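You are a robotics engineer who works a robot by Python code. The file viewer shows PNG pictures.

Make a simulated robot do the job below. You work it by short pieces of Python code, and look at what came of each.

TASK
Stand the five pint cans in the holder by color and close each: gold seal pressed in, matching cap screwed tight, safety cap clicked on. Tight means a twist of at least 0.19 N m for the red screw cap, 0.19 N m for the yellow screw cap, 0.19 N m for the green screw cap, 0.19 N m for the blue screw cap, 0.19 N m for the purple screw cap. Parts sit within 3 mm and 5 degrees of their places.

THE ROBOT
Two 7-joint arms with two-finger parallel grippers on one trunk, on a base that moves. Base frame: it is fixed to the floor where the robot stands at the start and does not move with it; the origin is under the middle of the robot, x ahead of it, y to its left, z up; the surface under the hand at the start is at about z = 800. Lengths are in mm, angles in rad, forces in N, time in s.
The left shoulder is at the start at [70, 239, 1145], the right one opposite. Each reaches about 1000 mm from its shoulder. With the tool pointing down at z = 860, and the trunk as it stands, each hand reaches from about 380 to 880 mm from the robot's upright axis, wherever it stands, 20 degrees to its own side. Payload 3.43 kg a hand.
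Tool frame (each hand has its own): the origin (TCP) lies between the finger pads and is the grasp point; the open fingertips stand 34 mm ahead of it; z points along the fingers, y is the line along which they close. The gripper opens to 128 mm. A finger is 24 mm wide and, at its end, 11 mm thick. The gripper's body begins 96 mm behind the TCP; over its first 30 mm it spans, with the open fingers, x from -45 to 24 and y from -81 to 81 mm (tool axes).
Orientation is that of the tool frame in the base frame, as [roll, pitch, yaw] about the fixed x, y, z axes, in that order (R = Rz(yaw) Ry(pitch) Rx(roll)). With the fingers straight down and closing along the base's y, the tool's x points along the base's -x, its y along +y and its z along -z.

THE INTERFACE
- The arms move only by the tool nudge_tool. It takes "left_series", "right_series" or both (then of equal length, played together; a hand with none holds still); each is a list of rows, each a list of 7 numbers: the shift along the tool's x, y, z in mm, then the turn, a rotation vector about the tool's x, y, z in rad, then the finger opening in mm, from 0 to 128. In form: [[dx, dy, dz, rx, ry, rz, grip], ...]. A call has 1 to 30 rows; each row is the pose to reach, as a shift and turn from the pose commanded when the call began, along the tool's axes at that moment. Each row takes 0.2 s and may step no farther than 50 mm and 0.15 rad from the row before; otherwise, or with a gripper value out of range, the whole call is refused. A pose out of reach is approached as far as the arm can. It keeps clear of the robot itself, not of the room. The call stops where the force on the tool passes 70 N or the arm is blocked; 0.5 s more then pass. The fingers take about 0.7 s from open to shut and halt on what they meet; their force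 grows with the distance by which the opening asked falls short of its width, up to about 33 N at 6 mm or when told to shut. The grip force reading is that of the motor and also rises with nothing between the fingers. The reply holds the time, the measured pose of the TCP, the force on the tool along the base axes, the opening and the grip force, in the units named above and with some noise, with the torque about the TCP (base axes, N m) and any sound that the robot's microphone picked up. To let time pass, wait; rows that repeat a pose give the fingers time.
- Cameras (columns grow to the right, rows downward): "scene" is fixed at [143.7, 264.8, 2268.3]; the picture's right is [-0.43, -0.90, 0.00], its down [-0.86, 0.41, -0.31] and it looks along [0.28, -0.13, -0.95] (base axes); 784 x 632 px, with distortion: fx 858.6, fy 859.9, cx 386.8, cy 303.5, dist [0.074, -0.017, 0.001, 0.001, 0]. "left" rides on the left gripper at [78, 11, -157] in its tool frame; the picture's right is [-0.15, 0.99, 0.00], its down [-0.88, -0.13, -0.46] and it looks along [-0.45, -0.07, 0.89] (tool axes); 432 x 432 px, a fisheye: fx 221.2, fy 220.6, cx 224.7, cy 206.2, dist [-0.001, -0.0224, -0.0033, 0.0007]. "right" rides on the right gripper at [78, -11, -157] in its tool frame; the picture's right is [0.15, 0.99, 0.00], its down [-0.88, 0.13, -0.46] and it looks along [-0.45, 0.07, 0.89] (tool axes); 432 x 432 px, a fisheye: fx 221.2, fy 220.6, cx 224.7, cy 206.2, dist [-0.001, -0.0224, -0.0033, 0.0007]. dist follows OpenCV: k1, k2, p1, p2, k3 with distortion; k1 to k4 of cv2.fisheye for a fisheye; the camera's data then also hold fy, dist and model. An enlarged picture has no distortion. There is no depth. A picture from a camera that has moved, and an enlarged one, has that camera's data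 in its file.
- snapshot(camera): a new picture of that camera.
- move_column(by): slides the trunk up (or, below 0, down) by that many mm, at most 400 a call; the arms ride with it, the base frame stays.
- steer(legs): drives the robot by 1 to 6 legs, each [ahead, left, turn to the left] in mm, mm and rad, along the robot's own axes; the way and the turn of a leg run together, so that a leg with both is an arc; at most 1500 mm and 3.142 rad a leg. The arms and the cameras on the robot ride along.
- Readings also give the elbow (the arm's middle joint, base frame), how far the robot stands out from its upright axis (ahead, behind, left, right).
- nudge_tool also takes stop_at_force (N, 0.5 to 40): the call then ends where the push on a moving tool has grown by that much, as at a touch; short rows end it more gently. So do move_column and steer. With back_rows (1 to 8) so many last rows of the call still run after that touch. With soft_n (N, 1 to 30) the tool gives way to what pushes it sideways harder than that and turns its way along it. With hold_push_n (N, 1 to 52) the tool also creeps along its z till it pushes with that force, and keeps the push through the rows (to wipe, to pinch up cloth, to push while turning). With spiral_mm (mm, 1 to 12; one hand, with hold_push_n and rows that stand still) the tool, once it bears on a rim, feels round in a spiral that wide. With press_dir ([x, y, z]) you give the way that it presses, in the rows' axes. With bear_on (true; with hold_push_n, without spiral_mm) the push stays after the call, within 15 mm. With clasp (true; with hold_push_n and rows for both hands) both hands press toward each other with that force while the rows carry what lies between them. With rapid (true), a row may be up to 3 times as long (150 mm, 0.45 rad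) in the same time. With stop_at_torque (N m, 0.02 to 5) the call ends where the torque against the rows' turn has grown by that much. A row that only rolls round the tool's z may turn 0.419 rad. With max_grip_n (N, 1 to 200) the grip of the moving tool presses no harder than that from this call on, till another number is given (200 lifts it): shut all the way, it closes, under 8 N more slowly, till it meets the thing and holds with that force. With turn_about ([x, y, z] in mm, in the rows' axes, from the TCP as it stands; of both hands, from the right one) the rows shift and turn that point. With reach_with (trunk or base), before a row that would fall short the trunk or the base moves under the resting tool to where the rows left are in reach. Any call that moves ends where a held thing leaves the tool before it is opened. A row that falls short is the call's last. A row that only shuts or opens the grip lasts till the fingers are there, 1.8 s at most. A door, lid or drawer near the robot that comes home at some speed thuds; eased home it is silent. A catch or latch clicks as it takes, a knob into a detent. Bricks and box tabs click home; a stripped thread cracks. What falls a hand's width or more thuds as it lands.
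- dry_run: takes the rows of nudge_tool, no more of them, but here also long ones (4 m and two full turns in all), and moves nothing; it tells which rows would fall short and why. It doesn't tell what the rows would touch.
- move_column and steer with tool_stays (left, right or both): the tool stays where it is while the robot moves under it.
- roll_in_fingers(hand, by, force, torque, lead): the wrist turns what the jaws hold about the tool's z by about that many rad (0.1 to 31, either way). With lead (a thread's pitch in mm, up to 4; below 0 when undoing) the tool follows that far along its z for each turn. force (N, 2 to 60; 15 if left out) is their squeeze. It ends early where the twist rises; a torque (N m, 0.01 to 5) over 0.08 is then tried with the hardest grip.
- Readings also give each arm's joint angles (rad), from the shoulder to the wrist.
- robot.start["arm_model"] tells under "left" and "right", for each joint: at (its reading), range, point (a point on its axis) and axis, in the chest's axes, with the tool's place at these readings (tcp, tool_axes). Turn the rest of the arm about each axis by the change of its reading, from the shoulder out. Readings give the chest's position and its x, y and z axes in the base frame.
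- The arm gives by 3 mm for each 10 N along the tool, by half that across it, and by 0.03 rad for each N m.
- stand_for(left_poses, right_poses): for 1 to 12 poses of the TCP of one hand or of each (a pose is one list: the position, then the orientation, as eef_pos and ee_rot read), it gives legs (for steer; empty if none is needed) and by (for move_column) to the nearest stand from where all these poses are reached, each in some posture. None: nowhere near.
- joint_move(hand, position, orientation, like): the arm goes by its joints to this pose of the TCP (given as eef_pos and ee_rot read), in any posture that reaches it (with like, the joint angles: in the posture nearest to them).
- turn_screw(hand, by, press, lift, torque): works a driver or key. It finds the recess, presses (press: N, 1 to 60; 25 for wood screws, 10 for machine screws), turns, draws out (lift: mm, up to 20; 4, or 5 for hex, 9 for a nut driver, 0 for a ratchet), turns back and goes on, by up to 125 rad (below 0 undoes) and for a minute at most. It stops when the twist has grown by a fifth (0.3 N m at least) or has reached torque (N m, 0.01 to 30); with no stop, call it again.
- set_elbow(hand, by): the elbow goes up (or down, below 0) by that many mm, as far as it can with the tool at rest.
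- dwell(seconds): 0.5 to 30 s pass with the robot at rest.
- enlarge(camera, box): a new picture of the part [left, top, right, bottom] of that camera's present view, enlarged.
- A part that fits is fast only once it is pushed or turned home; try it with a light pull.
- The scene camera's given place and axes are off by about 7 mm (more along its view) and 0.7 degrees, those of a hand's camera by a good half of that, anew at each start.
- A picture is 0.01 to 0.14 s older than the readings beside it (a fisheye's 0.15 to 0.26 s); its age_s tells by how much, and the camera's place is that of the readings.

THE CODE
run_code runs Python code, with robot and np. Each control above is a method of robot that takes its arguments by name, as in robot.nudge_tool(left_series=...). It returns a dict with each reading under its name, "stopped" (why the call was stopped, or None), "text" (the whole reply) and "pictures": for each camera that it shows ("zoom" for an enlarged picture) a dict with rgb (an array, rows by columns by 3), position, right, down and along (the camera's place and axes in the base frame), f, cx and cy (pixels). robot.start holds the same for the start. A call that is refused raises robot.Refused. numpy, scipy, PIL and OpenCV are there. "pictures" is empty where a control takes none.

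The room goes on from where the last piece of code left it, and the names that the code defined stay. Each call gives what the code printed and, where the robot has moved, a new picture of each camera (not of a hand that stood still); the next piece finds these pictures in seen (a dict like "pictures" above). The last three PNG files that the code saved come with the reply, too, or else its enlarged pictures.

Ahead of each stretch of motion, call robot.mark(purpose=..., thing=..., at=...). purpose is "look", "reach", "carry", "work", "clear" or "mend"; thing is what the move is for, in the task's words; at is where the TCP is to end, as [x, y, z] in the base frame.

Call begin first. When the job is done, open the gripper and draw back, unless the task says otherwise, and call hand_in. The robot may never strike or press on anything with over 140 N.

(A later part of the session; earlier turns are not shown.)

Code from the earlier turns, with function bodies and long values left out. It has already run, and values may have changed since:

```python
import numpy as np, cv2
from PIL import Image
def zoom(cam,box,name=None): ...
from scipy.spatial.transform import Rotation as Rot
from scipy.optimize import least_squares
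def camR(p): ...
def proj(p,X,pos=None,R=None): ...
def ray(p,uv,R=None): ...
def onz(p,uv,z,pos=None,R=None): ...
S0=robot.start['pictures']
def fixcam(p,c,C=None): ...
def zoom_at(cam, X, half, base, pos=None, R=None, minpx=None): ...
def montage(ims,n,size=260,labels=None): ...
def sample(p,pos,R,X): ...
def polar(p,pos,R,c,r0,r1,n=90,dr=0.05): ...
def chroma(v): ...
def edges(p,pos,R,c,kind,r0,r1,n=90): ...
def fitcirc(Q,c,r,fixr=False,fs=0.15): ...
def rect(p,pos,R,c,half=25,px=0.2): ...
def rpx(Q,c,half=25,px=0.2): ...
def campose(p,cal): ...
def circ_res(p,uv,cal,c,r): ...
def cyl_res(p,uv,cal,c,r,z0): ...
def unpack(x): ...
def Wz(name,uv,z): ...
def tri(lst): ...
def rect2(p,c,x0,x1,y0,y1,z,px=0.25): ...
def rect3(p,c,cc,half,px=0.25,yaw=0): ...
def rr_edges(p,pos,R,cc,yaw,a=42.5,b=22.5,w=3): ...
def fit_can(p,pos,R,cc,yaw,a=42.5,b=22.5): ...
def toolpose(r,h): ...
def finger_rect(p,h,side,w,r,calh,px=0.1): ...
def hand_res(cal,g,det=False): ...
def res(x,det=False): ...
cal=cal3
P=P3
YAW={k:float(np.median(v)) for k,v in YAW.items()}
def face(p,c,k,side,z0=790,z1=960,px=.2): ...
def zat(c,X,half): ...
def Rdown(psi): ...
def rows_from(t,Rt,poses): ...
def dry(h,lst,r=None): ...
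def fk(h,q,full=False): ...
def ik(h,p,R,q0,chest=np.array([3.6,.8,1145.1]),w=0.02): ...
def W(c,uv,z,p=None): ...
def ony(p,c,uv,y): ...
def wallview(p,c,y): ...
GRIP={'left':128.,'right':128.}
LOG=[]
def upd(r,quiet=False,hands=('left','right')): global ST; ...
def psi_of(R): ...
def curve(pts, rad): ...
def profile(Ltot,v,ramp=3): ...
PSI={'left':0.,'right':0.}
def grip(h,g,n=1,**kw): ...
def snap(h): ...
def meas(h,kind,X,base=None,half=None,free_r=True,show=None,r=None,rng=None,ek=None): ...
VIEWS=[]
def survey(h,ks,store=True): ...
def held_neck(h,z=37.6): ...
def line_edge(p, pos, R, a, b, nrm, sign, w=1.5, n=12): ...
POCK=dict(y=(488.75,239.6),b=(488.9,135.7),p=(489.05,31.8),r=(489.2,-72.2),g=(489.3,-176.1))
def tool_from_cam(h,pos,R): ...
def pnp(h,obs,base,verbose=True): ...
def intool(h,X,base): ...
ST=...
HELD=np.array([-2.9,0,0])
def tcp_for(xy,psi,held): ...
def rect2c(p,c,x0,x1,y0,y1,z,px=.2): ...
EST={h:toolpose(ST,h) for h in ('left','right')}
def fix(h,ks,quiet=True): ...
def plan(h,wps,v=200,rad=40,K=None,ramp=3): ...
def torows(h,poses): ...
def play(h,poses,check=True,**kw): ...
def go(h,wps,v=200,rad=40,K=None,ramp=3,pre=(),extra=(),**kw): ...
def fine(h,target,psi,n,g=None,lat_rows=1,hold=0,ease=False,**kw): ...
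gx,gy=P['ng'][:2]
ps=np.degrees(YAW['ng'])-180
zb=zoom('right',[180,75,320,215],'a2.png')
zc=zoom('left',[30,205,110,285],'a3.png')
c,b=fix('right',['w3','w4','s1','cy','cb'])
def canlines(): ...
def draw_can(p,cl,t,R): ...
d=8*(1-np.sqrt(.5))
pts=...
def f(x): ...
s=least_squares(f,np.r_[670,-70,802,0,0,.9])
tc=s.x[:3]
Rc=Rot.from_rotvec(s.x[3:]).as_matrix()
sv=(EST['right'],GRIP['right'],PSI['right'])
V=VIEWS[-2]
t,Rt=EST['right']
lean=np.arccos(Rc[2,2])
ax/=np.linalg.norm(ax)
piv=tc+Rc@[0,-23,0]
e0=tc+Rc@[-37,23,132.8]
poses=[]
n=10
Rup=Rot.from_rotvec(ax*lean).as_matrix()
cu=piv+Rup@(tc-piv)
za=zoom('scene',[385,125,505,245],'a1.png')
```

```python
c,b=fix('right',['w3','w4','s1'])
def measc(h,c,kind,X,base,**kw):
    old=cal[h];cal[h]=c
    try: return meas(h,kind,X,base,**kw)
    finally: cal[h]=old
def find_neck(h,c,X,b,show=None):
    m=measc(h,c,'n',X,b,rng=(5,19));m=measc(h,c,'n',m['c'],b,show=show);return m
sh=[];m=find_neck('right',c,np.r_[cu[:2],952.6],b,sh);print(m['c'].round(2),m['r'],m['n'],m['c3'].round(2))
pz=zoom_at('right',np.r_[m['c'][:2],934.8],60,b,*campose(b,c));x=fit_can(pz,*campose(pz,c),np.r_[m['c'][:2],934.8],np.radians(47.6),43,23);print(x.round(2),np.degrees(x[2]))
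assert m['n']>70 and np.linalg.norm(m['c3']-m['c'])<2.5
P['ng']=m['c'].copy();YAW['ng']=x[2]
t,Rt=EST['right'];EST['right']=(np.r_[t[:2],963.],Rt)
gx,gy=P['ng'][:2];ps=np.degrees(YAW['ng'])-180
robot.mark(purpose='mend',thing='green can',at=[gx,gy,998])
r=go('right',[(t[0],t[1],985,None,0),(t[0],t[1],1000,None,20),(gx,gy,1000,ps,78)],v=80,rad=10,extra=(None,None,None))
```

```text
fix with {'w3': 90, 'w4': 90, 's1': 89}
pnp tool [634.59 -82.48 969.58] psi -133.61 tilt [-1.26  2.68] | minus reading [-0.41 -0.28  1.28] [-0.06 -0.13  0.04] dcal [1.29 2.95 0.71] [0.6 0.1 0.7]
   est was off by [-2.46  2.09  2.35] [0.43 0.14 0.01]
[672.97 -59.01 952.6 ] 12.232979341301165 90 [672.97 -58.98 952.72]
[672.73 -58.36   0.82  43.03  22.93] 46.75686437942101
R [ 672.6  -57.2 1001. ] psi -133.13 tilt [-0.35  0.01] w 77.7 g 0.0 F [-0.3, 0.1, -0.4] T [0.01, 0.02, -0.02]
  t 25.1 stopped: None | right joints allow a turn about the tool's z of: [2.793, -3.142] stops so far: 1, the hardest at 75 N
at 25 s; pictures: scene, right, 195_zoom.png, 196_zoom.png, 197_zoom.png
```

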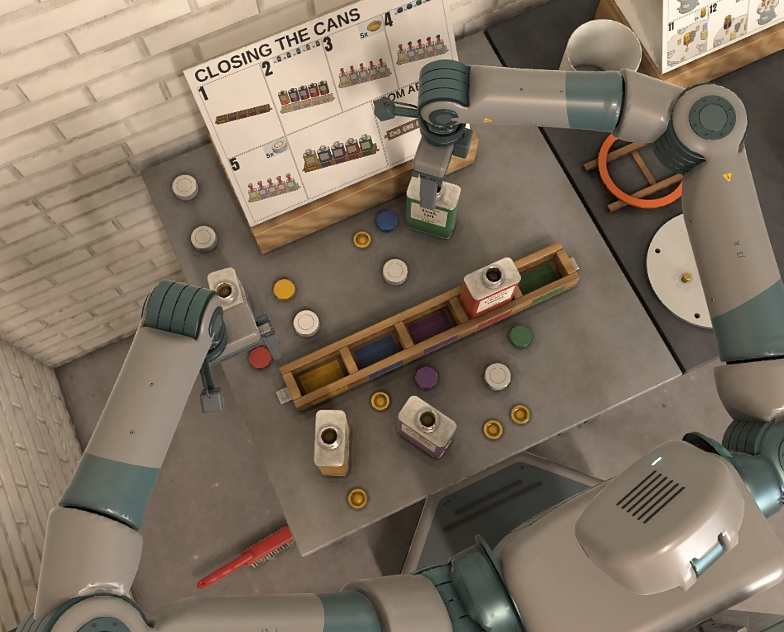

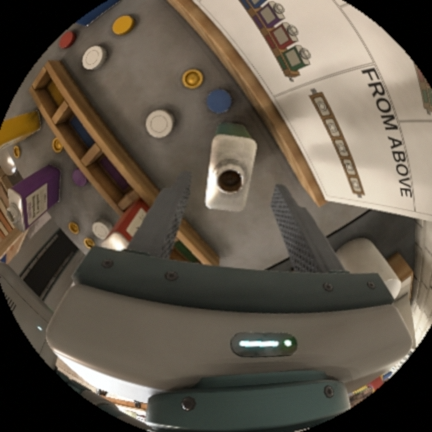

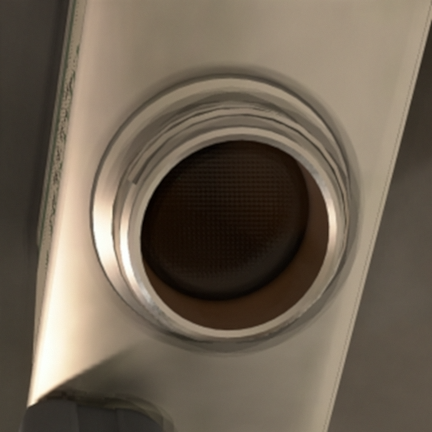

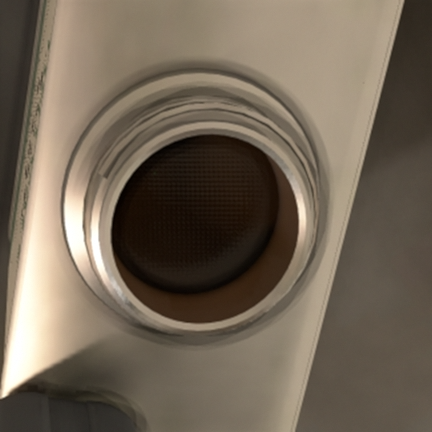

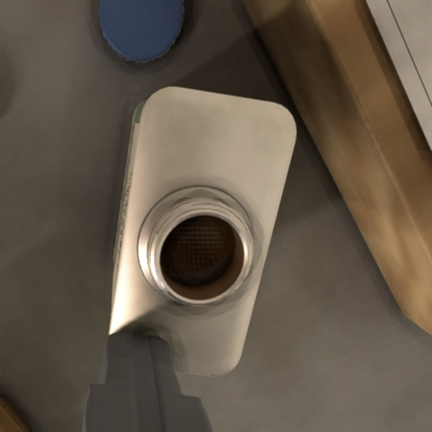

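```python
_play=play
def play(h,poses,check=True,**kw):
    r=_play(h,poses,check,**kw)
    if r['stopped'] and not any(k in kw for k in ('stop_at_force','stop_at_torque','spiral_mm')): raise RuntimeError('unexpected stop: '+r['stopped'])
    return r
def save(ims,name='m.png',size=200):
    Image.fromarray(montage(ims,len(ims),size)).save(name)
def see_can(h,k,c,b,z=952.6,tol=6):
    sh=[];m=find_neck(h,c,np.r_[P[k][:2],z],b,sh)
    pz=zoom_at(h,np.r_[m['c'][:2],z-17.8],60,b,*campose(b,c));x=fit_can(pz,*campose(pz,c),np.r_[m['c'][:2],z-17.8],YAW[k],43,23)
    print(k,'neck',m['c'].round(2),'moved',(m['c']-P[k])[:2].round(2),'r %.2f'%m['r'],m['n'],'by size',m['c3'].round(1),'top',x[:2].round(1),'yaw %.2f'%np.degrees(x[2]));save(sh+[pz['rgb']])
    assert m['n']>65 and np.linalg.norm(m['c3']-m['c'])<3 and np.linalg.norm((m['c']-P[k])[:2])<tol
    P[k]=m['c'].copy();YAW[k]=x[2]
def near(a,ref): return a+180*np.round((ref-a)/180)
def take_can(h,k,name,fixk):
    c,b=fix(h,fixk);see_can(h,k,c,b)
    ps=near(np.degrees(YAW[k]),np.degrees(PSI[h]));x,y=P[k][:2];t=EST[h][0]
    robot.mark(purpose='reach',thing=name,at=[x,y,915])
    go(h,[(x,y,t[2]-15,ps),(x,y,915,ps,68)],v=120,rad=10)
    r=grip(h,0);assert 43<r[h+'_width']<47
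take_can('right','ng','green can',['w3','w4','s1','s2'])
```

```text
fix with {'w3': 90, 'w4': 90, 's1': 90, 's2': 72}
pnp tool [ 670.65  -58.49 1001.83] psi -133.16 tilt [-0.27 -0.03] | minus reading [-1.95 -1.29  0.83] [-0.04 -0.08 -0.03] dcal [-0.17  1.96  1.43] [0.8 1.7 0.7]
   est was off by [ 2.32 -0.51 -1.83] [ 0.03 -0.27 -0.08]
ng neck [669.93 -55.83 952.6 ] moved [-3.03  3.17] r 12.24 83 by size [670.  -55.7 952.9] top [670.  -55.7] yaw 47.50
R [670.6 -55.3 914.3] psi -132.67 tilt [ 0.15 -0.06] w 67.6 g 0.1 F [-0.6, -0.4, 1.3] T [0.0, 0.0, 0.03]
  t 26.8 stopped: None | right joints allow a turn about the tool's z of: [2.793, -3.142] stops so far: 1, the hardest at 75 N
R [670.3 -55.1 914.2] psi -132.85 tilt [ 0.23 -0.14] w 45.8 g 33.0 F [-0.2, -1.5, 0.3] T [0.06, -0.01, -0.04]
  t 27.8 stopped: None | right joints allow a turn about the tool's z of: [2.793, -3.142] stops so far: 1, the hardest at 75 N
at 28 s; pictures: scene, right, m.png
```

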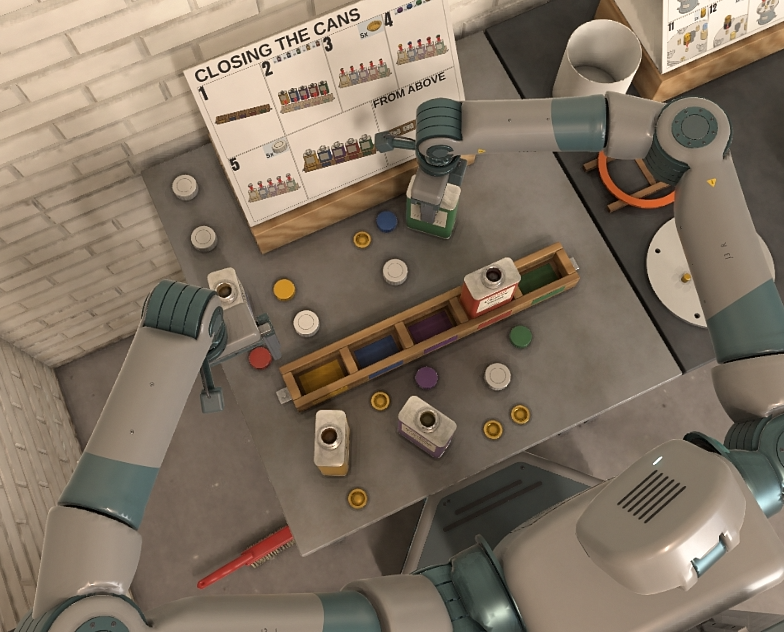

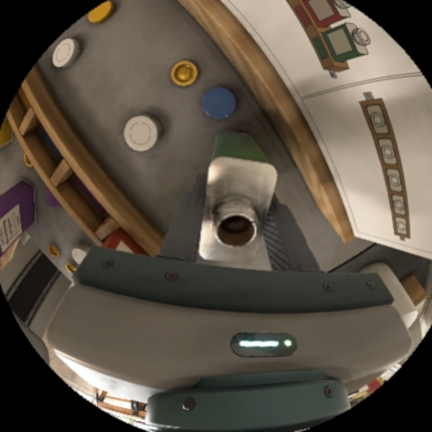

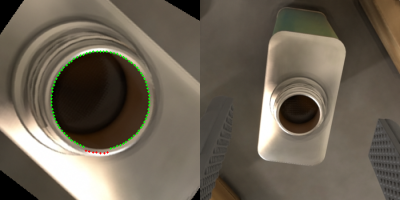

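```python
def held_can(h):
    b=snap(h);t,Rt=tool_from_cam(h,*campose(b,cal[h]));sh=[]
    m=meas(h,'n',t+Rt@[0,0,-37.6],b,rng=(7,17));m=meas(h,'n',m['c3'],b,show=sh)
    v=intool(h,m['c3'],b);print('held neck in tool',v.round(2),m['n']);save(sh);assert m['n']>60
    return v
def carry_can(h,k,name,via,psi=-89.92):
    global HELD
    HELD=held_can(h);tx=tcp_for(POCK[k],psi,HELD);t=EST[h][0]
    robot.mark(purpose='carry',thing=name,at=[tx[0],tx[1],923])
    wp=[(t[0],t[1],982,None)]+[(x,y,982,a) for x,y,a in via]+[(tx[0],tx[1],982,psi),(tx[0],tx[1],963,psi)]
    go(h,wp,v=130,rad=[40]*(len(wp)-2)+[18],ramp=4,extra=(None,None))
def seat_can(h,k,fixk,psi=-89.92):
    c,b=fix(h,fixk);v=held_can(h);t,Rt=EST[h];L=150.6+v[2]
    foot=t+Rt@[v[0],v[1],L];print('foot',foot.round(2),'pocket',POCK[k]);assert np.linalg.norm(foot[:2]-POCK[k])<6
    tx=tcp_for(POCK[k],psi,v);zf=810.3+L
    # line up over the rim, then down to the floor
    Rg=Rdown(np.radians(psi));z0=t[2];zs=[z0-1,z0-2.5,z0-5,z0-9]+list(np.linspace(z0-14,zf+4,6))+[zf+1.5,zf,zf-1,zf-2]
    r=play(h,[(np.r_[tx,z],Rg,0.) for z in zs],check=False,stop_at_force=6);PSI[h]=np.radians(psi)
    print('foot z by reading',ST[h+'_eef_pos'][2]-L)
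carry_can('right','g','green can',[(585,-177,-89.92)])
```

```text
held neck in tool [  0.73  -0.06 -38.46] 79
R [ 490.5 -176.   959.2] psi -90.05 tilt [-0.09  0.11] w 45.8 g 32.8 F [-1.1, 0.1, -3.4] T [0.02, -0.02, -0.01]
  t 31.7 stopped: None | right joints allow a turn about the tool's z of: [3.142, -2.793] stops so far: 1, the hardest at 75 N
at 32 s; pictures: scene, right, m.png
```

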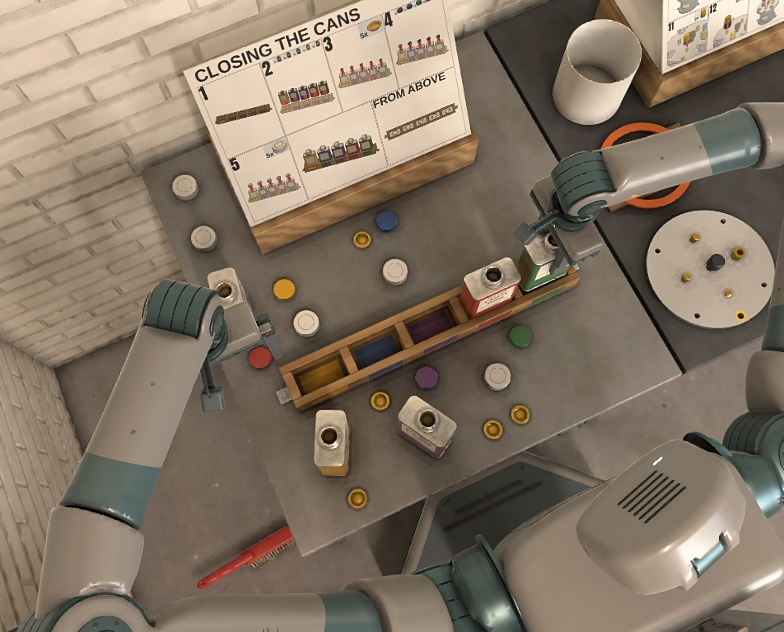

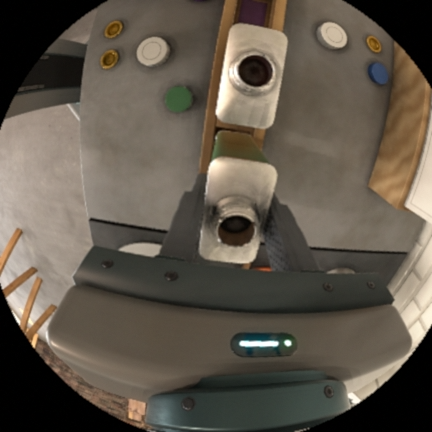

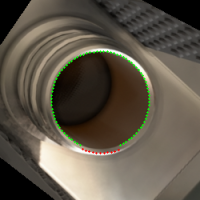

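```python
seat_can('right','g',['w4','w5','s1','s3','s4'])
```

```text
fix with {'w4': 90, 'w5': 90, 's1': 52, 's3': 90, 's4': 90}
pnp tool [ 489.81 -177.31  962.16] psi -90.07 tilt [0.01 0.08] | minus reading [-0.69 -1.31  2.96] [-0.03 -0.1  -0.03] dcal [-0.74  2.28 -0.66] [0.1 1.3 0.4]
   est was off by [-0.46  0.48  0.84] [-0.09  0.01  0.15]
held neck in tool [ 6.700e-01 -2.000e-02 -3.839e+01] 78
foot [ 489.83 -176.48  849.95] pocket (489.3, -176.1)
R [ 489.9 -175.3  921. ] psi -89.93 tilt [0.03 0.11] w 45.8 g 32.7 F [-1.5, -1.5, 1.2] T [0.1, 0.12, 0.06]
  t 34.8 stopped: None | right joints allow a turn about the tool's z of: [3.142, -2.793] stops so far: 1, the hardest at 75 N
foot z by reading 808.7870284978503
at 35 s; pictures: scene, right, m.png
```

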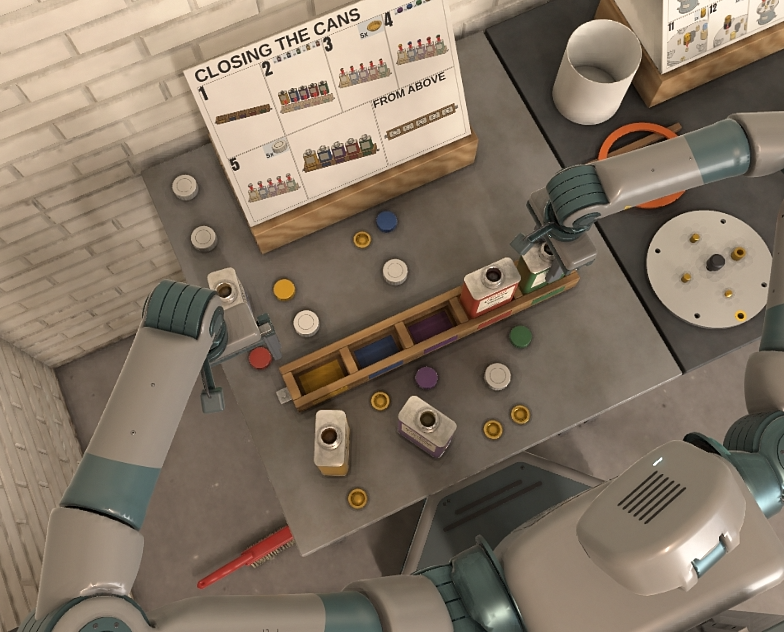

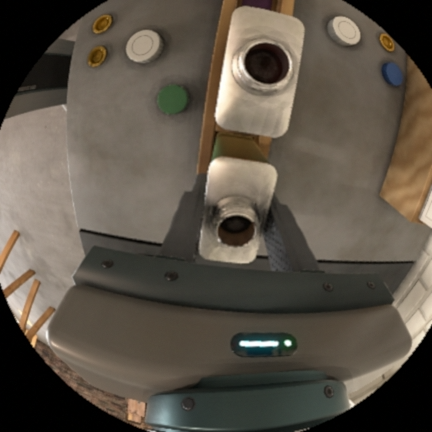

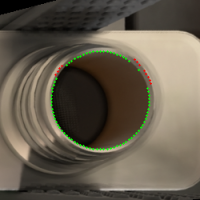

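```python
def leave_can(h,name):
    t=EST[h][0];robot.mark(purpose='clear',thing=name,at=[t[0],t[1],1020]);grip(h,66)
def over_can(h,k,name,ps,via=(),z=1024):
    t=EST[h][0];x,y=P[k][:2];robot.mark(purpose='reach',thing=name,at=[x,y,915])
    wp=[(t[0],t[1],z,None)]+list(via)+[(x,y,z-4,ps,78),(x,y,1002,ps,78)]
    go(h,wp,v=180,rad=[25]+[40]*len(via)+[18],extra=(None,None))
c,b=fix('right',['w4','w5','s3','s4'])
sh=[]
for k,X in (('r',np.r_[POCK['r'],961]),):
    m=find_neck('right',c,X,b,sh);print(k,m['c'].round(2),m['r'],m['n'],m['c3'].round(2))
save(sh)
leave_can('right','green can')
over_can('right','np','purple can',np.degrees(YAW['np'])-180)
```

```text
fix with {'w4': 90, 'w5': 90, 's3': 53, 's4': 90}
pnp tool [ 489.31 -176.89  923.56] psi -89.98 tilt [0.08 0.11] | minus reading [-0.59 -1.59  2.56] [-0.   -0.05 -0.05] dcal [-0.37  1.48  2.5 ] [ 1.8  0.2 -0.1]
   est was off by [ 0.01  0.12 -3.04] [-0.11  0.08  0.06]
r [488.75 -72.37 961.  ] 12.27775107510107 90 [488.67 -72.48 961.52]
R [ 489.9 -175.   922.5] psi -89.82 tilt [-0.09  0.17] w 65.7 g 0.0 F [0.5, -0.6, 1.1] T [0.0, 0.02, 0.0]
  t 36.5 stopped: None | right joints allow a turn about the tool's z of: [3.142, -2.793] stops so far: 1, the hardest at 75 N
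R [324.5 123.3 998.1] psi -149.23 tilt [-0.1  -0.17] w 77.7 g 0.2 F [0.0, -0.4, -0.3] T [-0.01, 0.02, 0.0]
  t 41.1 stopped: None | right joints allow a turn about the tool's z of: [1.92, -4.538] stops so far: 1, the hardest at 75 N
at 41 s; pictures: scene, right, m.png
```

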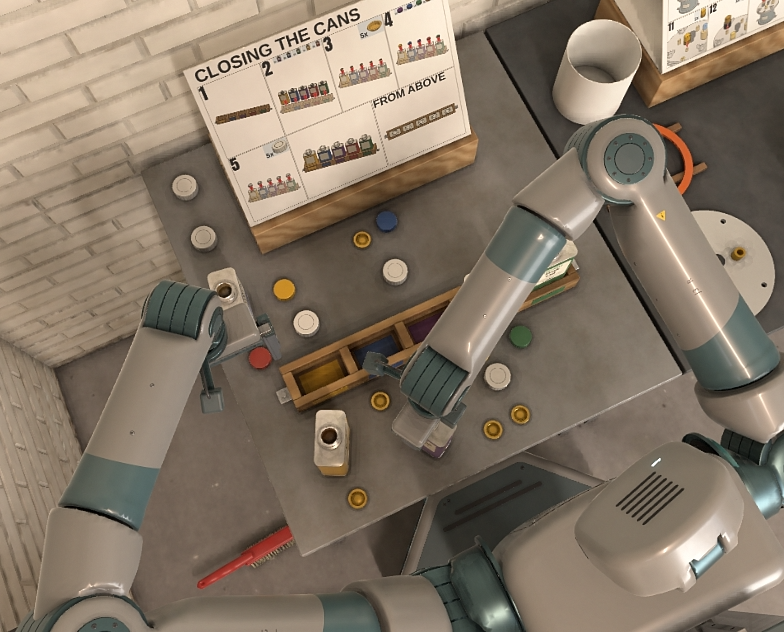

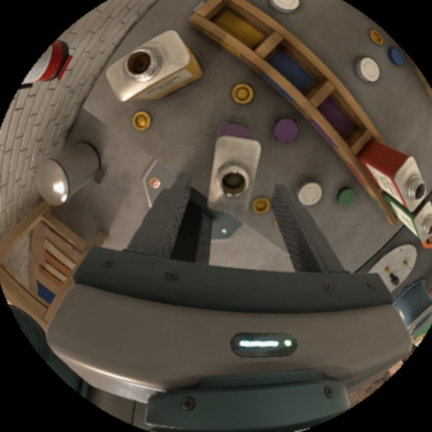

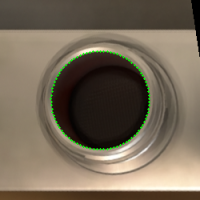

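```python
take_can('right','np','purple can',['w4','w5','s2','s3','s5','ny'])
carry_can('right','p','purple can',[(410,36,-89.92)])
```

```text
fix with {'w4': 90, 'w5': 90, 's2': 90, 's3': 90, 's5': 90, 'ny': 90}
pnp tool [324.73 123.21 997.98] psi -149.13 tilt [-0.09 -0.31] | minus reading [ 0.23 -0.09 -0.12] [-0.14 -0.01  0.1 ] dcal [0.04 2.43 1.1 ] [ 0.7 -0.8 -1.4]
   est was off by [ 1.61 -0.66  4.02] [ 0.3  -0.09 -0.27]
np neck [326.32 122.42 952.6 ] moved [-0.02 -0.14] r 12.26 77 by size [326.5 122.6 953.2] top [326.4 122.5] yaw 30.43
R [328.  121.6 913.8] psi -149.63 tilt [-0.12  0.1 ] w 67.9 g 0.1 F [0.0, -0.7, 0.1] T [0.03, 0.01, -0.01]
  t 42.9 stopped: None | right joints allow a turn about the tool's z of: [1.396, -4.538] stops so far: 1, the hardest at 75 N
R [327.7 121.5 913.4] psi -149.63 tilt [-0.12  0.1 ] w 45.9 g 32.5 F [-1.5, -0.7, -0.1] T [-0.01, 0.0, 0.04]
  t 44.0 stopped: None | right joints allow a turn about the tool's z of: [1.396, -4.538] stops so far: 1, the hardest at 75 N
held neck in tool [-8.300e-01  1.000e-02 -3.972e+01] 67
R [490.4  33.3 962.2] psi -89.93 tilt [-0.03 -0.17] w 45.9 g 32.7 F [0.7, 0.0, -3.3] T [-0.02, -0.01, 0.0]
  t 48.1 stopped: None | right joints allow a turn about the tool's z of: [3.665, -2.967] stops so far: 1, the hardest at 75 N
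at 48 s; pictures: scene, right, m.png
```

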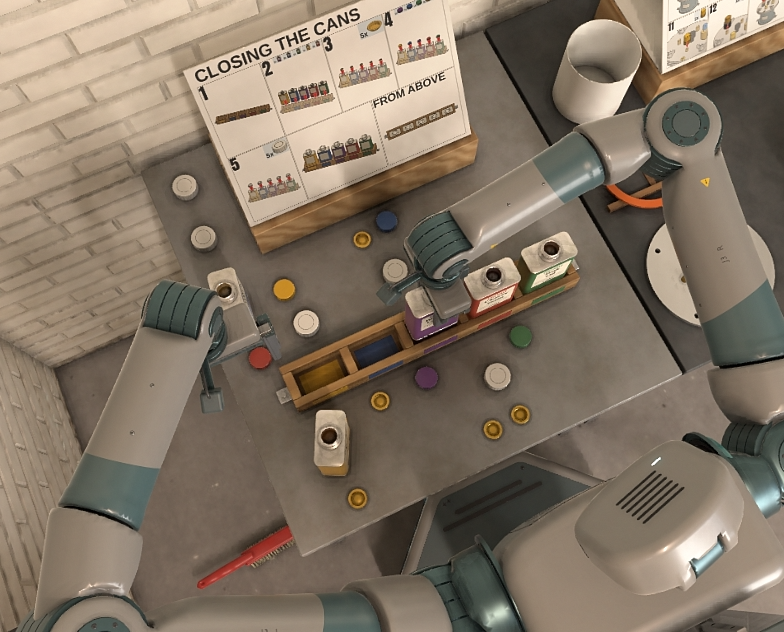

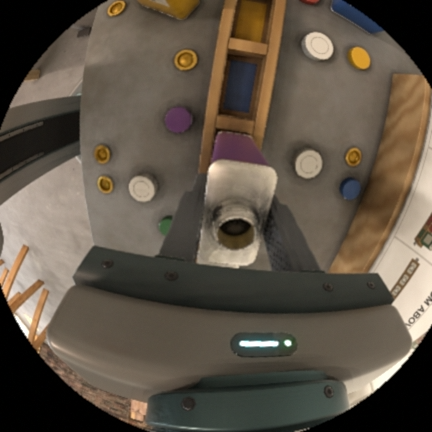

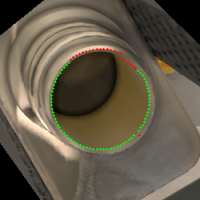

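```python
def held_can(h):
    b=snap(h);pos,R=campose(b,cal[h]);t,Rt=tool_from_cam(h,pos,R);sh=[]
    m=meas(h,'n',t+Rt@[0,0,-38.5],b,rng=(7,17));m=meas(h,'n',m['c3'],b,show=sh)
    v=intool(h,m['c3'],b)
    # check by the top outline and the foot's near edge
    top=t+Rt@[v[0],v[1],v[2]+17.8];pz=zoom_at(h,top,62,b,pos,R)
    x=fit_can(pz,*campose(pz,cal[h]),top,psi_of(Rt),43,23);vt=intool(h,np.r_[x[:2],top[2]],b)
    L=150.6+v[2];pf=zoom_at(h,t+Rt@[43,0,L],35,b,pos,R)
    E=line_edge(pf,*campose(pf,cal[h]),t+Rt@[v[0]+43,-12,L-1.5],t+Rt@[v[0]+43,12,L-1.5],Rt[:,0],-1,w=2.5,n=6)
    xf=np.median((E-t)@Rt[:,0])-43
    print('held neck in tool',v.round(2),m['n'],'top',vt[:2].round(2),x[3:].round(2),'yaw %.2f'%np.degrees(x[2]-psi_of(Rt)),'foot x %.2f'%xf);save(sh+[pf['rgb']],size=300);assert m['n']>55
    return v
v=held_can('right')
```

```text
held neck in tool [-8.800e-01 -1.000e-02 -3.967e+01] 71 top [-2.15 -0.23] [44.41 22.94] yaw -0.02 foot x -0.50
at 48 s; pictures: m.png
```

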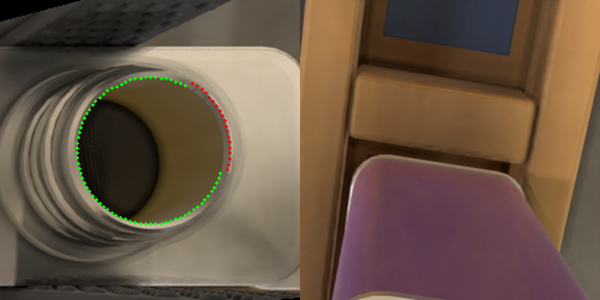

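```python
seat_can('right','p',['w3','w4','w5','s1','s2','s3','s4'])
```

```text
fix with {'w3': 90, 'w4': 90, 'w5': 90, 's1': 90, 's2': 90, 's3': 90, 's4': 90}
pnp tool [490.75  32.93 963.95] psi -89.98 tilt [-0.09 -0.19] | minus reading [ 0.35 -0.37  1.75] [-0.02  0.06 -0.05] dcal [-0.89  0.93 -0.46] [1.9 0.9 0.6]
   est was off by [-1.72 -0.31 -0.95] [ 0.19 -0.1   0.06]
held neck in tool [-8.700e-01 -1.000e-02 -3.965e+01] 70 top [-2.16 -0.22] [44.42 22.93] yaw -0.03 foot x -0.51
foot [490.57  31.69 853.01] pocket (489.05, 31.8)
R [490.4  32.7 921.9] psi -90.10 tilt [-0.03  0.11] w 45.9 g 33.1 F [-0.3, -0.3, -3.9] T [-0.06, 0.05, -0.02]
  t 51.4 stopped: stopped in row 14 (right hand): the force on the tool changed by as much as was asked; the commanded pose now lies on the row's line, as far along as the tool got | right joints allow a turn about the tool's z of: [3.491, -2.967] stops so far: 1, the hardest at 75 N stopped in row 14 (right hand): the force on the tool changed by as much as was asked; the commanded pose now lies on the row's line, as far along as the tool got
foot z by reading 810.9519835042117
at 51 s; pictures: scene, right, m.png
```

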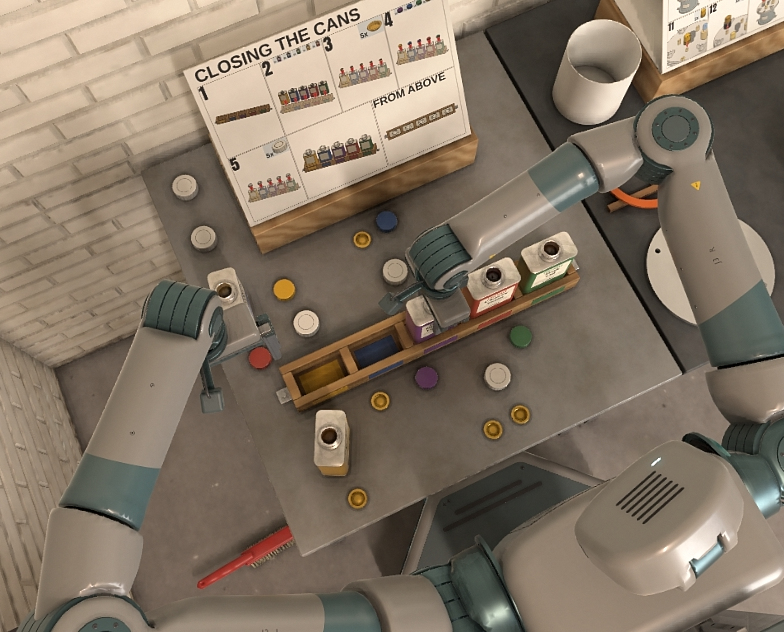

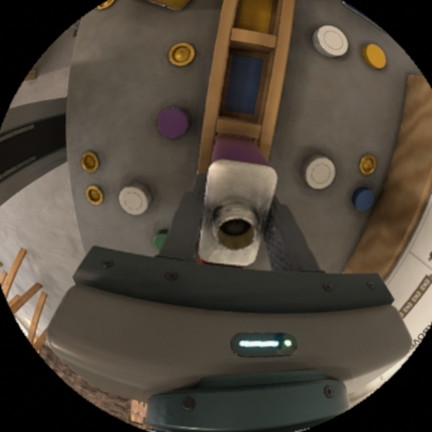

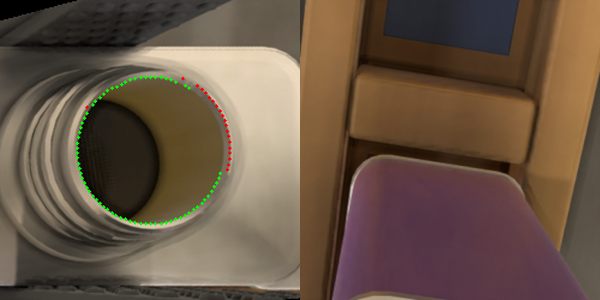

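```python
c,b=fix('right',['w3','w4','w5','s1','s2','s3','s4']);t=EST['right'][0];print('neck z',t[2]+39.65);assert t[2]+39.65<964.5
leave_can('right','purple can')
robot.mark(purpose='reach',thing='gold seal',at=[288,-39,838])
r=go('right',[(t[0],t[1],1020,None),(418,-39,1020,-90,46)],v=180,rad=25)
QL=np.array(ST['left_joint angles'])
for ch in (np.array([3.6-130,.8,1145.1]),):
  for zE in (1030,1080,1130):
    for q0 in ([1.6,.6,-1.5,1.2,1.6,-1.6,.5],[2.0,.6,-2.0,1.2,1.9,-1.4,.5],[2.3,.5,-2.4,1.2,2.1,-1.2,.5]):
        qt,e,m,el=ik('left',(650,327,zE),Rdown(np.radians(-7.5)),np.array(q0),ch,w=.3)
        T=np.array([fk('left',QL+(qt-QL)*u)[0]+ch for u in np.linspace(0,1,41)]);E=np.array([fk('left',QL+(qt-QL)*u,True)[2][3]+ch for u in np.linspace(0,1,41)])
        d=T[-1]-T[0];d/=np.linalg.norm(d);dev=np.linalg.norm((T-T[0])-np.outer((T-T[0])@d,d),axis=1).max()
        print(zE,qt.round(2),'err %.1f'%e,'dev %.0f'%dev,'dip %.0f'%(min(T[0,2],T[-1,2])-T[:,2].min()),'elbow ymax',E[E[:,1].argmax()].round(0),'zmin',E[E[:,2].argmin()].round(0))
```

```text
fix with {'w3': 90, 'w4': 90, 'w5': 90, 's1': 90, 's2': 90, 's3': 90, 's4': 90}
pnp tool [488.47  32.29 922.39] psi -90.03 tilt [ 0.03 -0.01] | minus reading [-1.93 -0.41  0.49] [-0.13 -0.06  0.07] dcal [-1.13  0.13  1.05] [4.7 1.3 1.2]
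   est was off by [ 1.93  0.41 -0.49] [ 0.13  0.06 -0.07]
neck z 962.0425457008597
R [490.3  32.5 921.7] psi -89.99 tilt [0.09 0.46] w 65.9 g 0.2 F [0.3, -0.5, 0.6] T [-0.04, 0.04, 0.03]
  t 52.2 stopped: None | right joints allow a turn about the tool's z of: [3.491, -2.967] stops so far: 1, the hardest at 75 N
R [ 419.1  -37.2 1018.2] psi -90.16 tilt [ 0.15 -0.06] w 45.9 g 0.1 F [0.8, 0.1, 0.3] T [-0.02, 0.01, 0.0]
  t 54.5 stopped: None | right joints allow a turn about the tool's z of: [3.665, -3.316] stops so far: 1, the hardest at 75 N
1030 [ 1.72  0.49 -1.54  0.84  1.6  -1.74  0.23] err 0.0 dev 303 dip 146 elbow ymax [ -30.  668. 1155.] zmin [ 144.  605. 1053.]
1030 [ 1.88  0.46 -1.99  0.84  1.96 -1.56  0.19] err 0.0 dev 287 dip 171 elbow ymax [ -36.  668. 1164.] zmin [ 120.  620. 1060.]
1030 [ 1.98  0.41 -2.29  0.84  2.21 -1.45  0.13] err 0.1 dev 279 dip 191 elbow ymax [ -32.  668. 1154.] zmin [ 116.  622. 1059.]
1080 [ 1.79  0.45 -1.54  0.76  1.62 -1.8   0.18] err 0.1 dev 307 dip 178 elbow ymax [ -35.  668. 1167.] zmin [ 137.  610. 1057.]
1080 [ 1.93  0.43 -1.97  0.76  1.97 -1.65  0.15] err 0.1 dev 292 dip 204 elbow ymax [ -34.  668. 1160.] zmin [ 130.  615. 1062.]
1080 [ 2.02  0.38 -2.28  0.76  2.23 -1.55  0.09] err 0.1 dev 285 dip 226 elbow ymax [ -30.  668. 1150.] zmin [ 124.  618. 1060.]
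1130 [ 1.86  0.39 -1.55  0.62  1.63 -1.87  0.11] err 0.1 dev 316 dip 218 elbow ymax [ -32.  668. 1159.] zmin [ 133.  613. 1057.]
1130 [ 1.97  0.37 -1.97  0.62  1.99 -1.74  0.08] err 0.1 dev 302 dip 246 elbow ymax [ -30.  668. 1152.] zmin [ 123.  618. 1060.]
1130 [ 2.04  0.33 -2.27  0.62  2.25 -1.66  0.03] err 0.1 dev 297 dip 268 elbow ymax [ -36.  668. 1163.] zmin [ 134.  612. 1058.]
at 55 s; pictures: scene, right, 285_zoom.png, 286_zoom.png, 287_zoom.png
```

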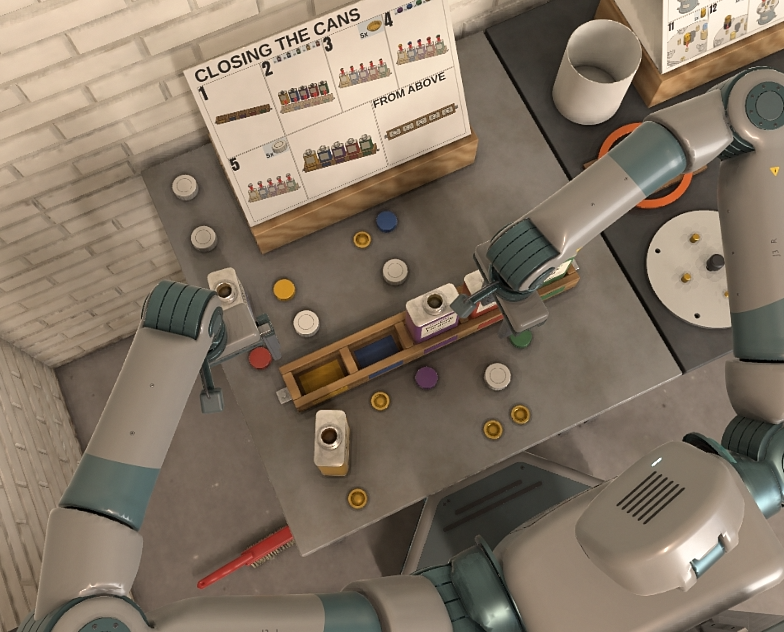

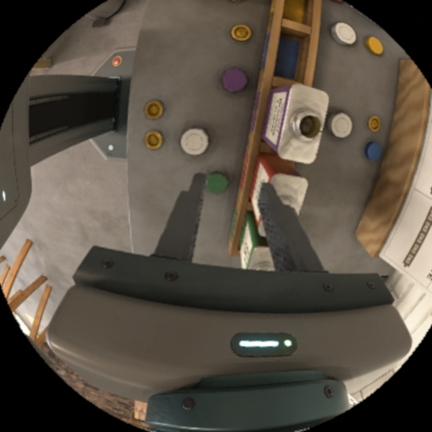

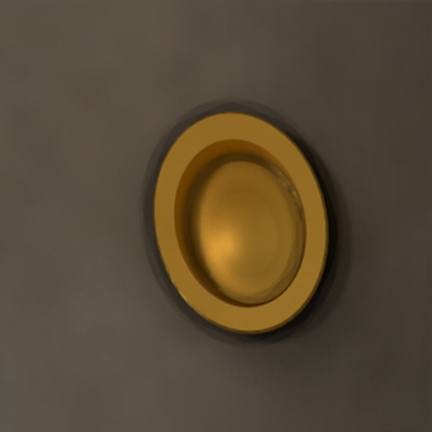

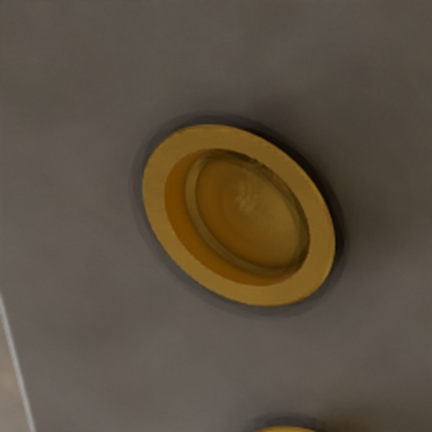

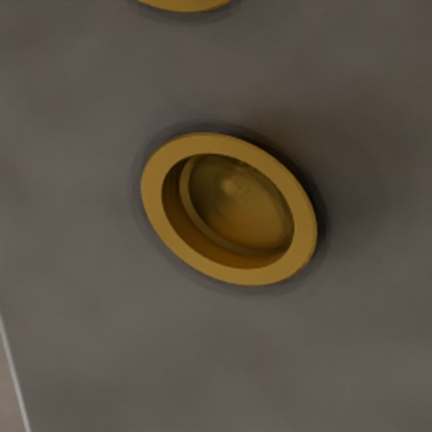

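```python
def floorview(p,c,z=0):
    xs=np.arange(500,-1100,-3.);ys=np.arange(900,-900,-3.)
    X=np.stack([np.outer(xs,np.ones(len(ys))),np.outer(np.ones(len(xs)),ys),np.full((len(xs),len(ys)),z)],-1)
    pos,R=campose(p,c);im=sample(p,pos,R,X).astype(np.uint8).copy()
    d=X-pos;im[(d@R[2])/np.linalg.norm(d,axis=-1)<0.3]=0
    for x in range(-1000,500,100): cv2.putText(im,'-%d'%x if x>0 and False else '%d'%x,(2,int((500-x)/3)+4),0,.4,(0,255,255),1)
    for y in range(-800,900,200): cv2.putText(im,'|%d'%y,(int((900-y)/3),12),0,.4,(0,255,255),1)
    cv2.rectangle(im,(int((900-300)/3),int((500-170)/3)),(int((900+300)/3),int((500+430)/3)),(0,255,0),1)
    return im
Vp=[V for V in VIEWS if 'ny' in V['obs']][-1]
Image.fromarray(np.hstack([floorview(Vp['base'],Vp['c']),floorview(snap('right'),cal['right']),floorview(S0['left'],cal['left'])])).save('m.png')
```

```text
at 55 s; pictures: m.png
```

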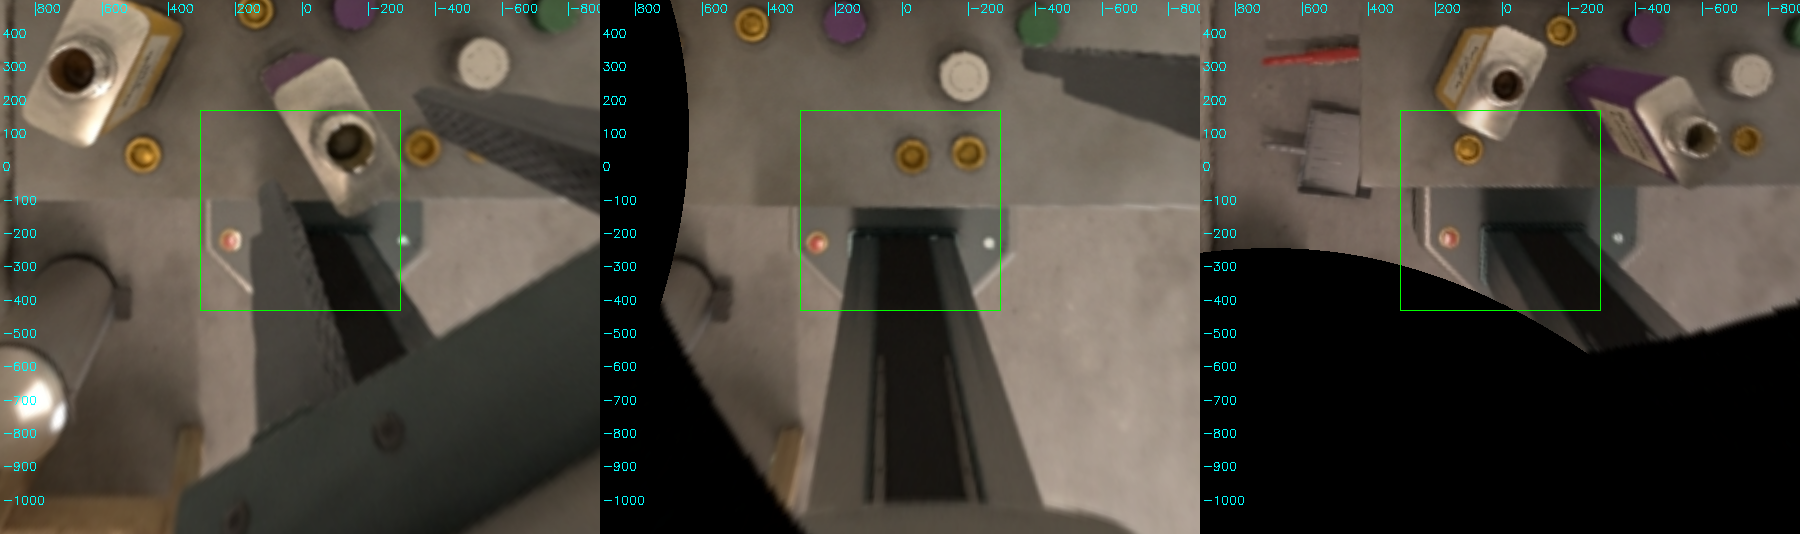

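```python
robot.mark(purpose='reach',thing='yellow can and gold seals near the table edge',at=[304,-38,1018])
r=upd(robot.steer(legs=[[-115,0,0]]))
for h in ('left','right'): EST[h]=toolpose(ST,h)
print(ST['robot x, y, heading'],ST['chest position'],ST['left_joint angles'])
```

```text
L [ 364.8  361.7 1122.4] psi 0.03 tilt [-0.06 -0.21] w 127.9 g 0.1 F [0.6, 0.1, 0.5] T [-0.03, 0.0, 0.01]
R [ 303.3  -37.5 1017.2] psi -90.05 tilt [ 0.03 -0.06] w 45.9 g 0.0 F [-0.6, -1.2, -0.9] T [0.0, -0.02, -0.01]
  t 56.5 stopped: None | stops so far: 1, the hardest at 75 N
[-113.2, -0.8, 0.001] [-113.1, 1.8, 1143.2] [-0.365, 2.302, 0.536, 1.986, 2.217, -1.36, 0.675]
at 56 s; pictures: scene, right, left
```

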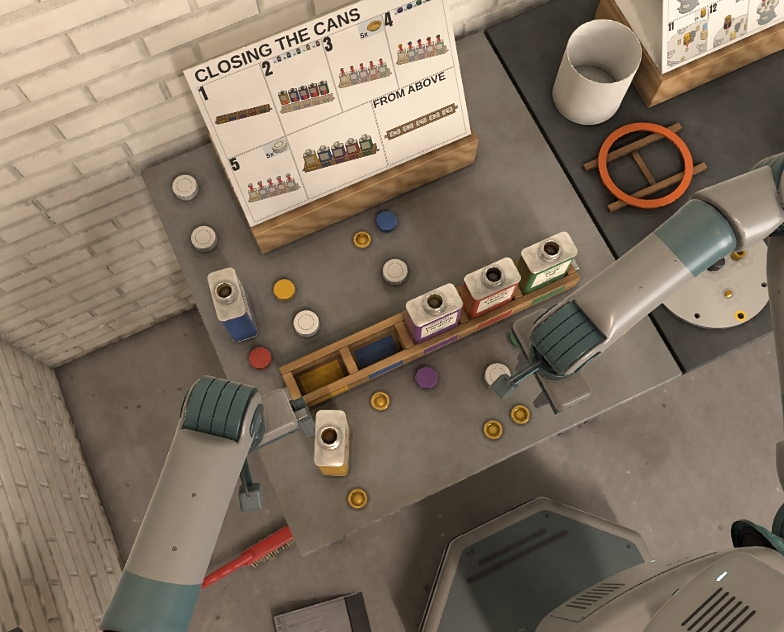

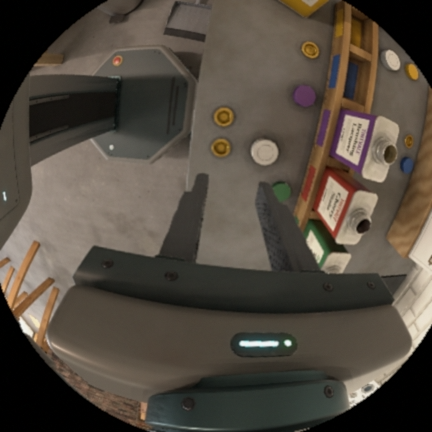

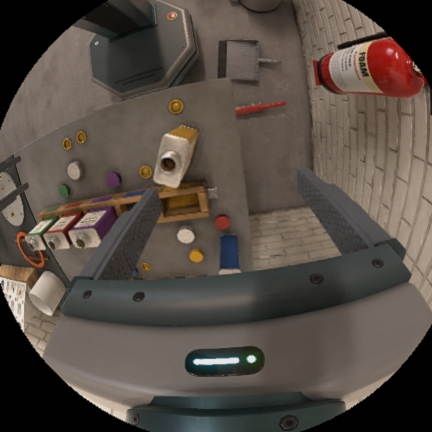

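```python
QL=np.array(ST['left_joint angles']);ch=np.array([-112.,1.5,1144.5])
for tgt,ps in (((366.5,269,1030),-26),((366.5,269,1060),-26)):
    for q0 in ([1.3,.9,-1.1,2,1.4,-1.9,.8],[1.6,.8,-1.5,2,1.6,-1.6,.8],[2.0,.8,-2.0,2,1.7,-1.3,.8],[2.3,.7,-2.4,2,1.9,-1.1,.8]):
        qt,e,m,el=ik('left',tgt,Rdown(np.radians(ps)),np.array(q0),ch,w=.3)
        T=np.array([fk('left',QL+(qt-QL)*u)[0]+ch for u in np.linspace(0,1,41)]);E=np.array([fk('left',QL+(qt-QL)*u,True)[2][3]+ch for u in np.linspace(0,1,41)])
        d=T[-1]-T[0];s_=np.clip((T-T[0])@d/(d@d),0,1);dev=np.linalg.norm((T-T[0])-np.outer(s_,d),axis=1).max()
        print(tgt,qt.round(2),'err %.1f'%e,'dev %.0f'%dev,'dip %.0f'%(min(T[0,2],T[-1,2])-T[:,2].min()),T[T[:,2].argmin()].round(0),'elbow ymax',E[E[:,1].argmax()].round(0),'zmin',E[E[:,2].argmin()].round(0))
zl=zoom('left',[340,20,432,130])
Image.fromarray(wallview(zl,'left',790)).save('m.png')
```

```text
(366.5, 269, 1030) [ 1.49  0.9  -1.1   2.14  1.76 -1.94  0.82] err 0.0 dev 174 dip 37 [320. 385. 993.] elbow ymax [ -22.  669. 1166.] zmin [ 115.  634. 1087.]
(366.5, 269, 1030) [ 1.76  0.95 -1.45  2.14  1.82 -1.74  0.77] err 0.0 dev 172 dip 37 [324. 379. 993.] elbow ymax [ -20.  669. 1160.] zmin [  83.  649. 1114.]
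(366.5, 269, 1030) [ 2.14  0.92 -1.95  2.14  1.91 -1.47  0.69] err 0.0 dev 166 dip 40 [337. 347. 990.] elbow ymax [ -27.  669. 1162.] zmin [  54.  658. 1130.]
(366.5, 269, 1030) [ 2.39  0.82 -2.3   2.14  2.   -1.25  0.6 ] err 0.0 dev 158 dip 42 [344. 323. 988.] elbow ymax [ -35.  669. 1167.] zmin [  52.  658. 1131.]
(366.5, 269, 1060) [ 1.56  0.89 -1.09  2.11  1.82 -1.97  0.82] err 0.0 dev 168 dip 48 [ 317.  395. 1012.] elbow ymax [ -21.  669. 1164.] zmin [ 106.  639. 1093.]
(366.5, 269, 1060) [ 1.81  0.94 -1.44  2.11  1.87 -1.78  0.77] err 0.0 dev 166 dip 48 [ 322.  389. 1012.] elbow ymax [ -19.  669. 1159.] zmin [  72.  652. 1118.]
(366.5, 269, 1060) [ 2.18  0.91 -1.92  2.11  1.96 -1.52  0.67] err 0.0 dev 162 dip 51 [ 334.  362. 1009.] elbow ymax [ -27.  669. 1162.] zmin [  56.  657. 1133.]
(366.5, 269, 1060) [ 2.44  0.81 -2.28  2.11  2.06 -1.3   0.57] err 0.0 dev 154 dip 55 [ 342.  341. 1005.] elbow ymax [ -35.  669. 1168.] zmin [  53.  658. 1134.]
at 56 s; pictures: m.png
```

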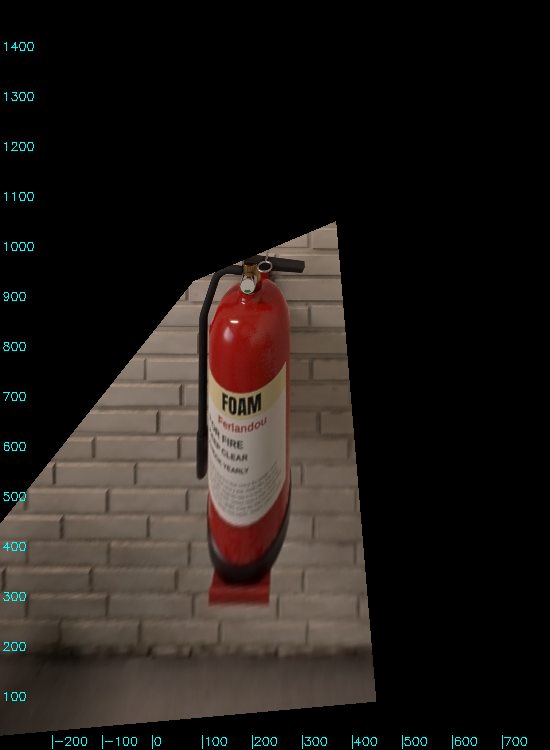

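```python
tgt=(P['ny'][0],P['ny'][1],1040);ps=np.degrees(YAW['ny'])
qt,e,m,el=ik('left',tgt,Rdown(np.radians(ps)),np.array([1.7,.8,-1.6,2,1.6,-1.55,.8]),ch,w=.3);print(qt.round(3))
mind=1e9
for u in np.linspace(0,1,61):
    T,RT=fk('left',QL+(qt-QL)*u);T=T+ch
    for a in (-12,12):
        for bb in (-75,-64,64,75):
            X=T+RT@[a,bb,34];mind=min(mind,np.linalg.norm([max(0,np.linalg.norm(X[:2]-P['ny'][:2])-49),max(0,X[2]-953)]))
print('least clearance to yellow can',mind);assert mind>25
robot.mark(purpose='reach',thing='yellow can',at=[tgt[0],tgt[1],915])
try:
    r=upd(robot.joint_move(hand='left',position=[float(v) for v in tgt],orientation=[float(v) for v in Rot.from_matrix(Rdown(np.radians(ps))).as_euler('xyz')],like=[float(v) for v in qt]))
    EST['left']=toolpose(ST,'left');PSI['left']=np.radians(ps);print(ST['left_joint angles'])
except robot.Refused as e: print('refused',e)
```

```text
[ 1.849  0.948 -1.539  2.135  1.851 -1.701  0.754]
least clearance to yellow can 32.44860964203914
L [ 367.1  269.2 1041. ] psi -25.87 tilt [ 0.09 -0.08] w 127.9 g 0.0 F [-1.0, -1.4, 0.6] T [0.01, 0.01, 0.0]
R [ 302.1  -38.  1018.2] psi -90.05 tilt [ 0.03 -0.06] w 45.9 g 0.0 F [0.2, 0.5, 0.3] T [0.02, -0.03, -0.01]
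  t 63.7 stopped: None | stops so far: 1, the hardest at 75 N
[1.845, 0.948, -1.522, 2.143, 1.85, -1.709, 0.766]
at 64 s; pictures: scene, left
```

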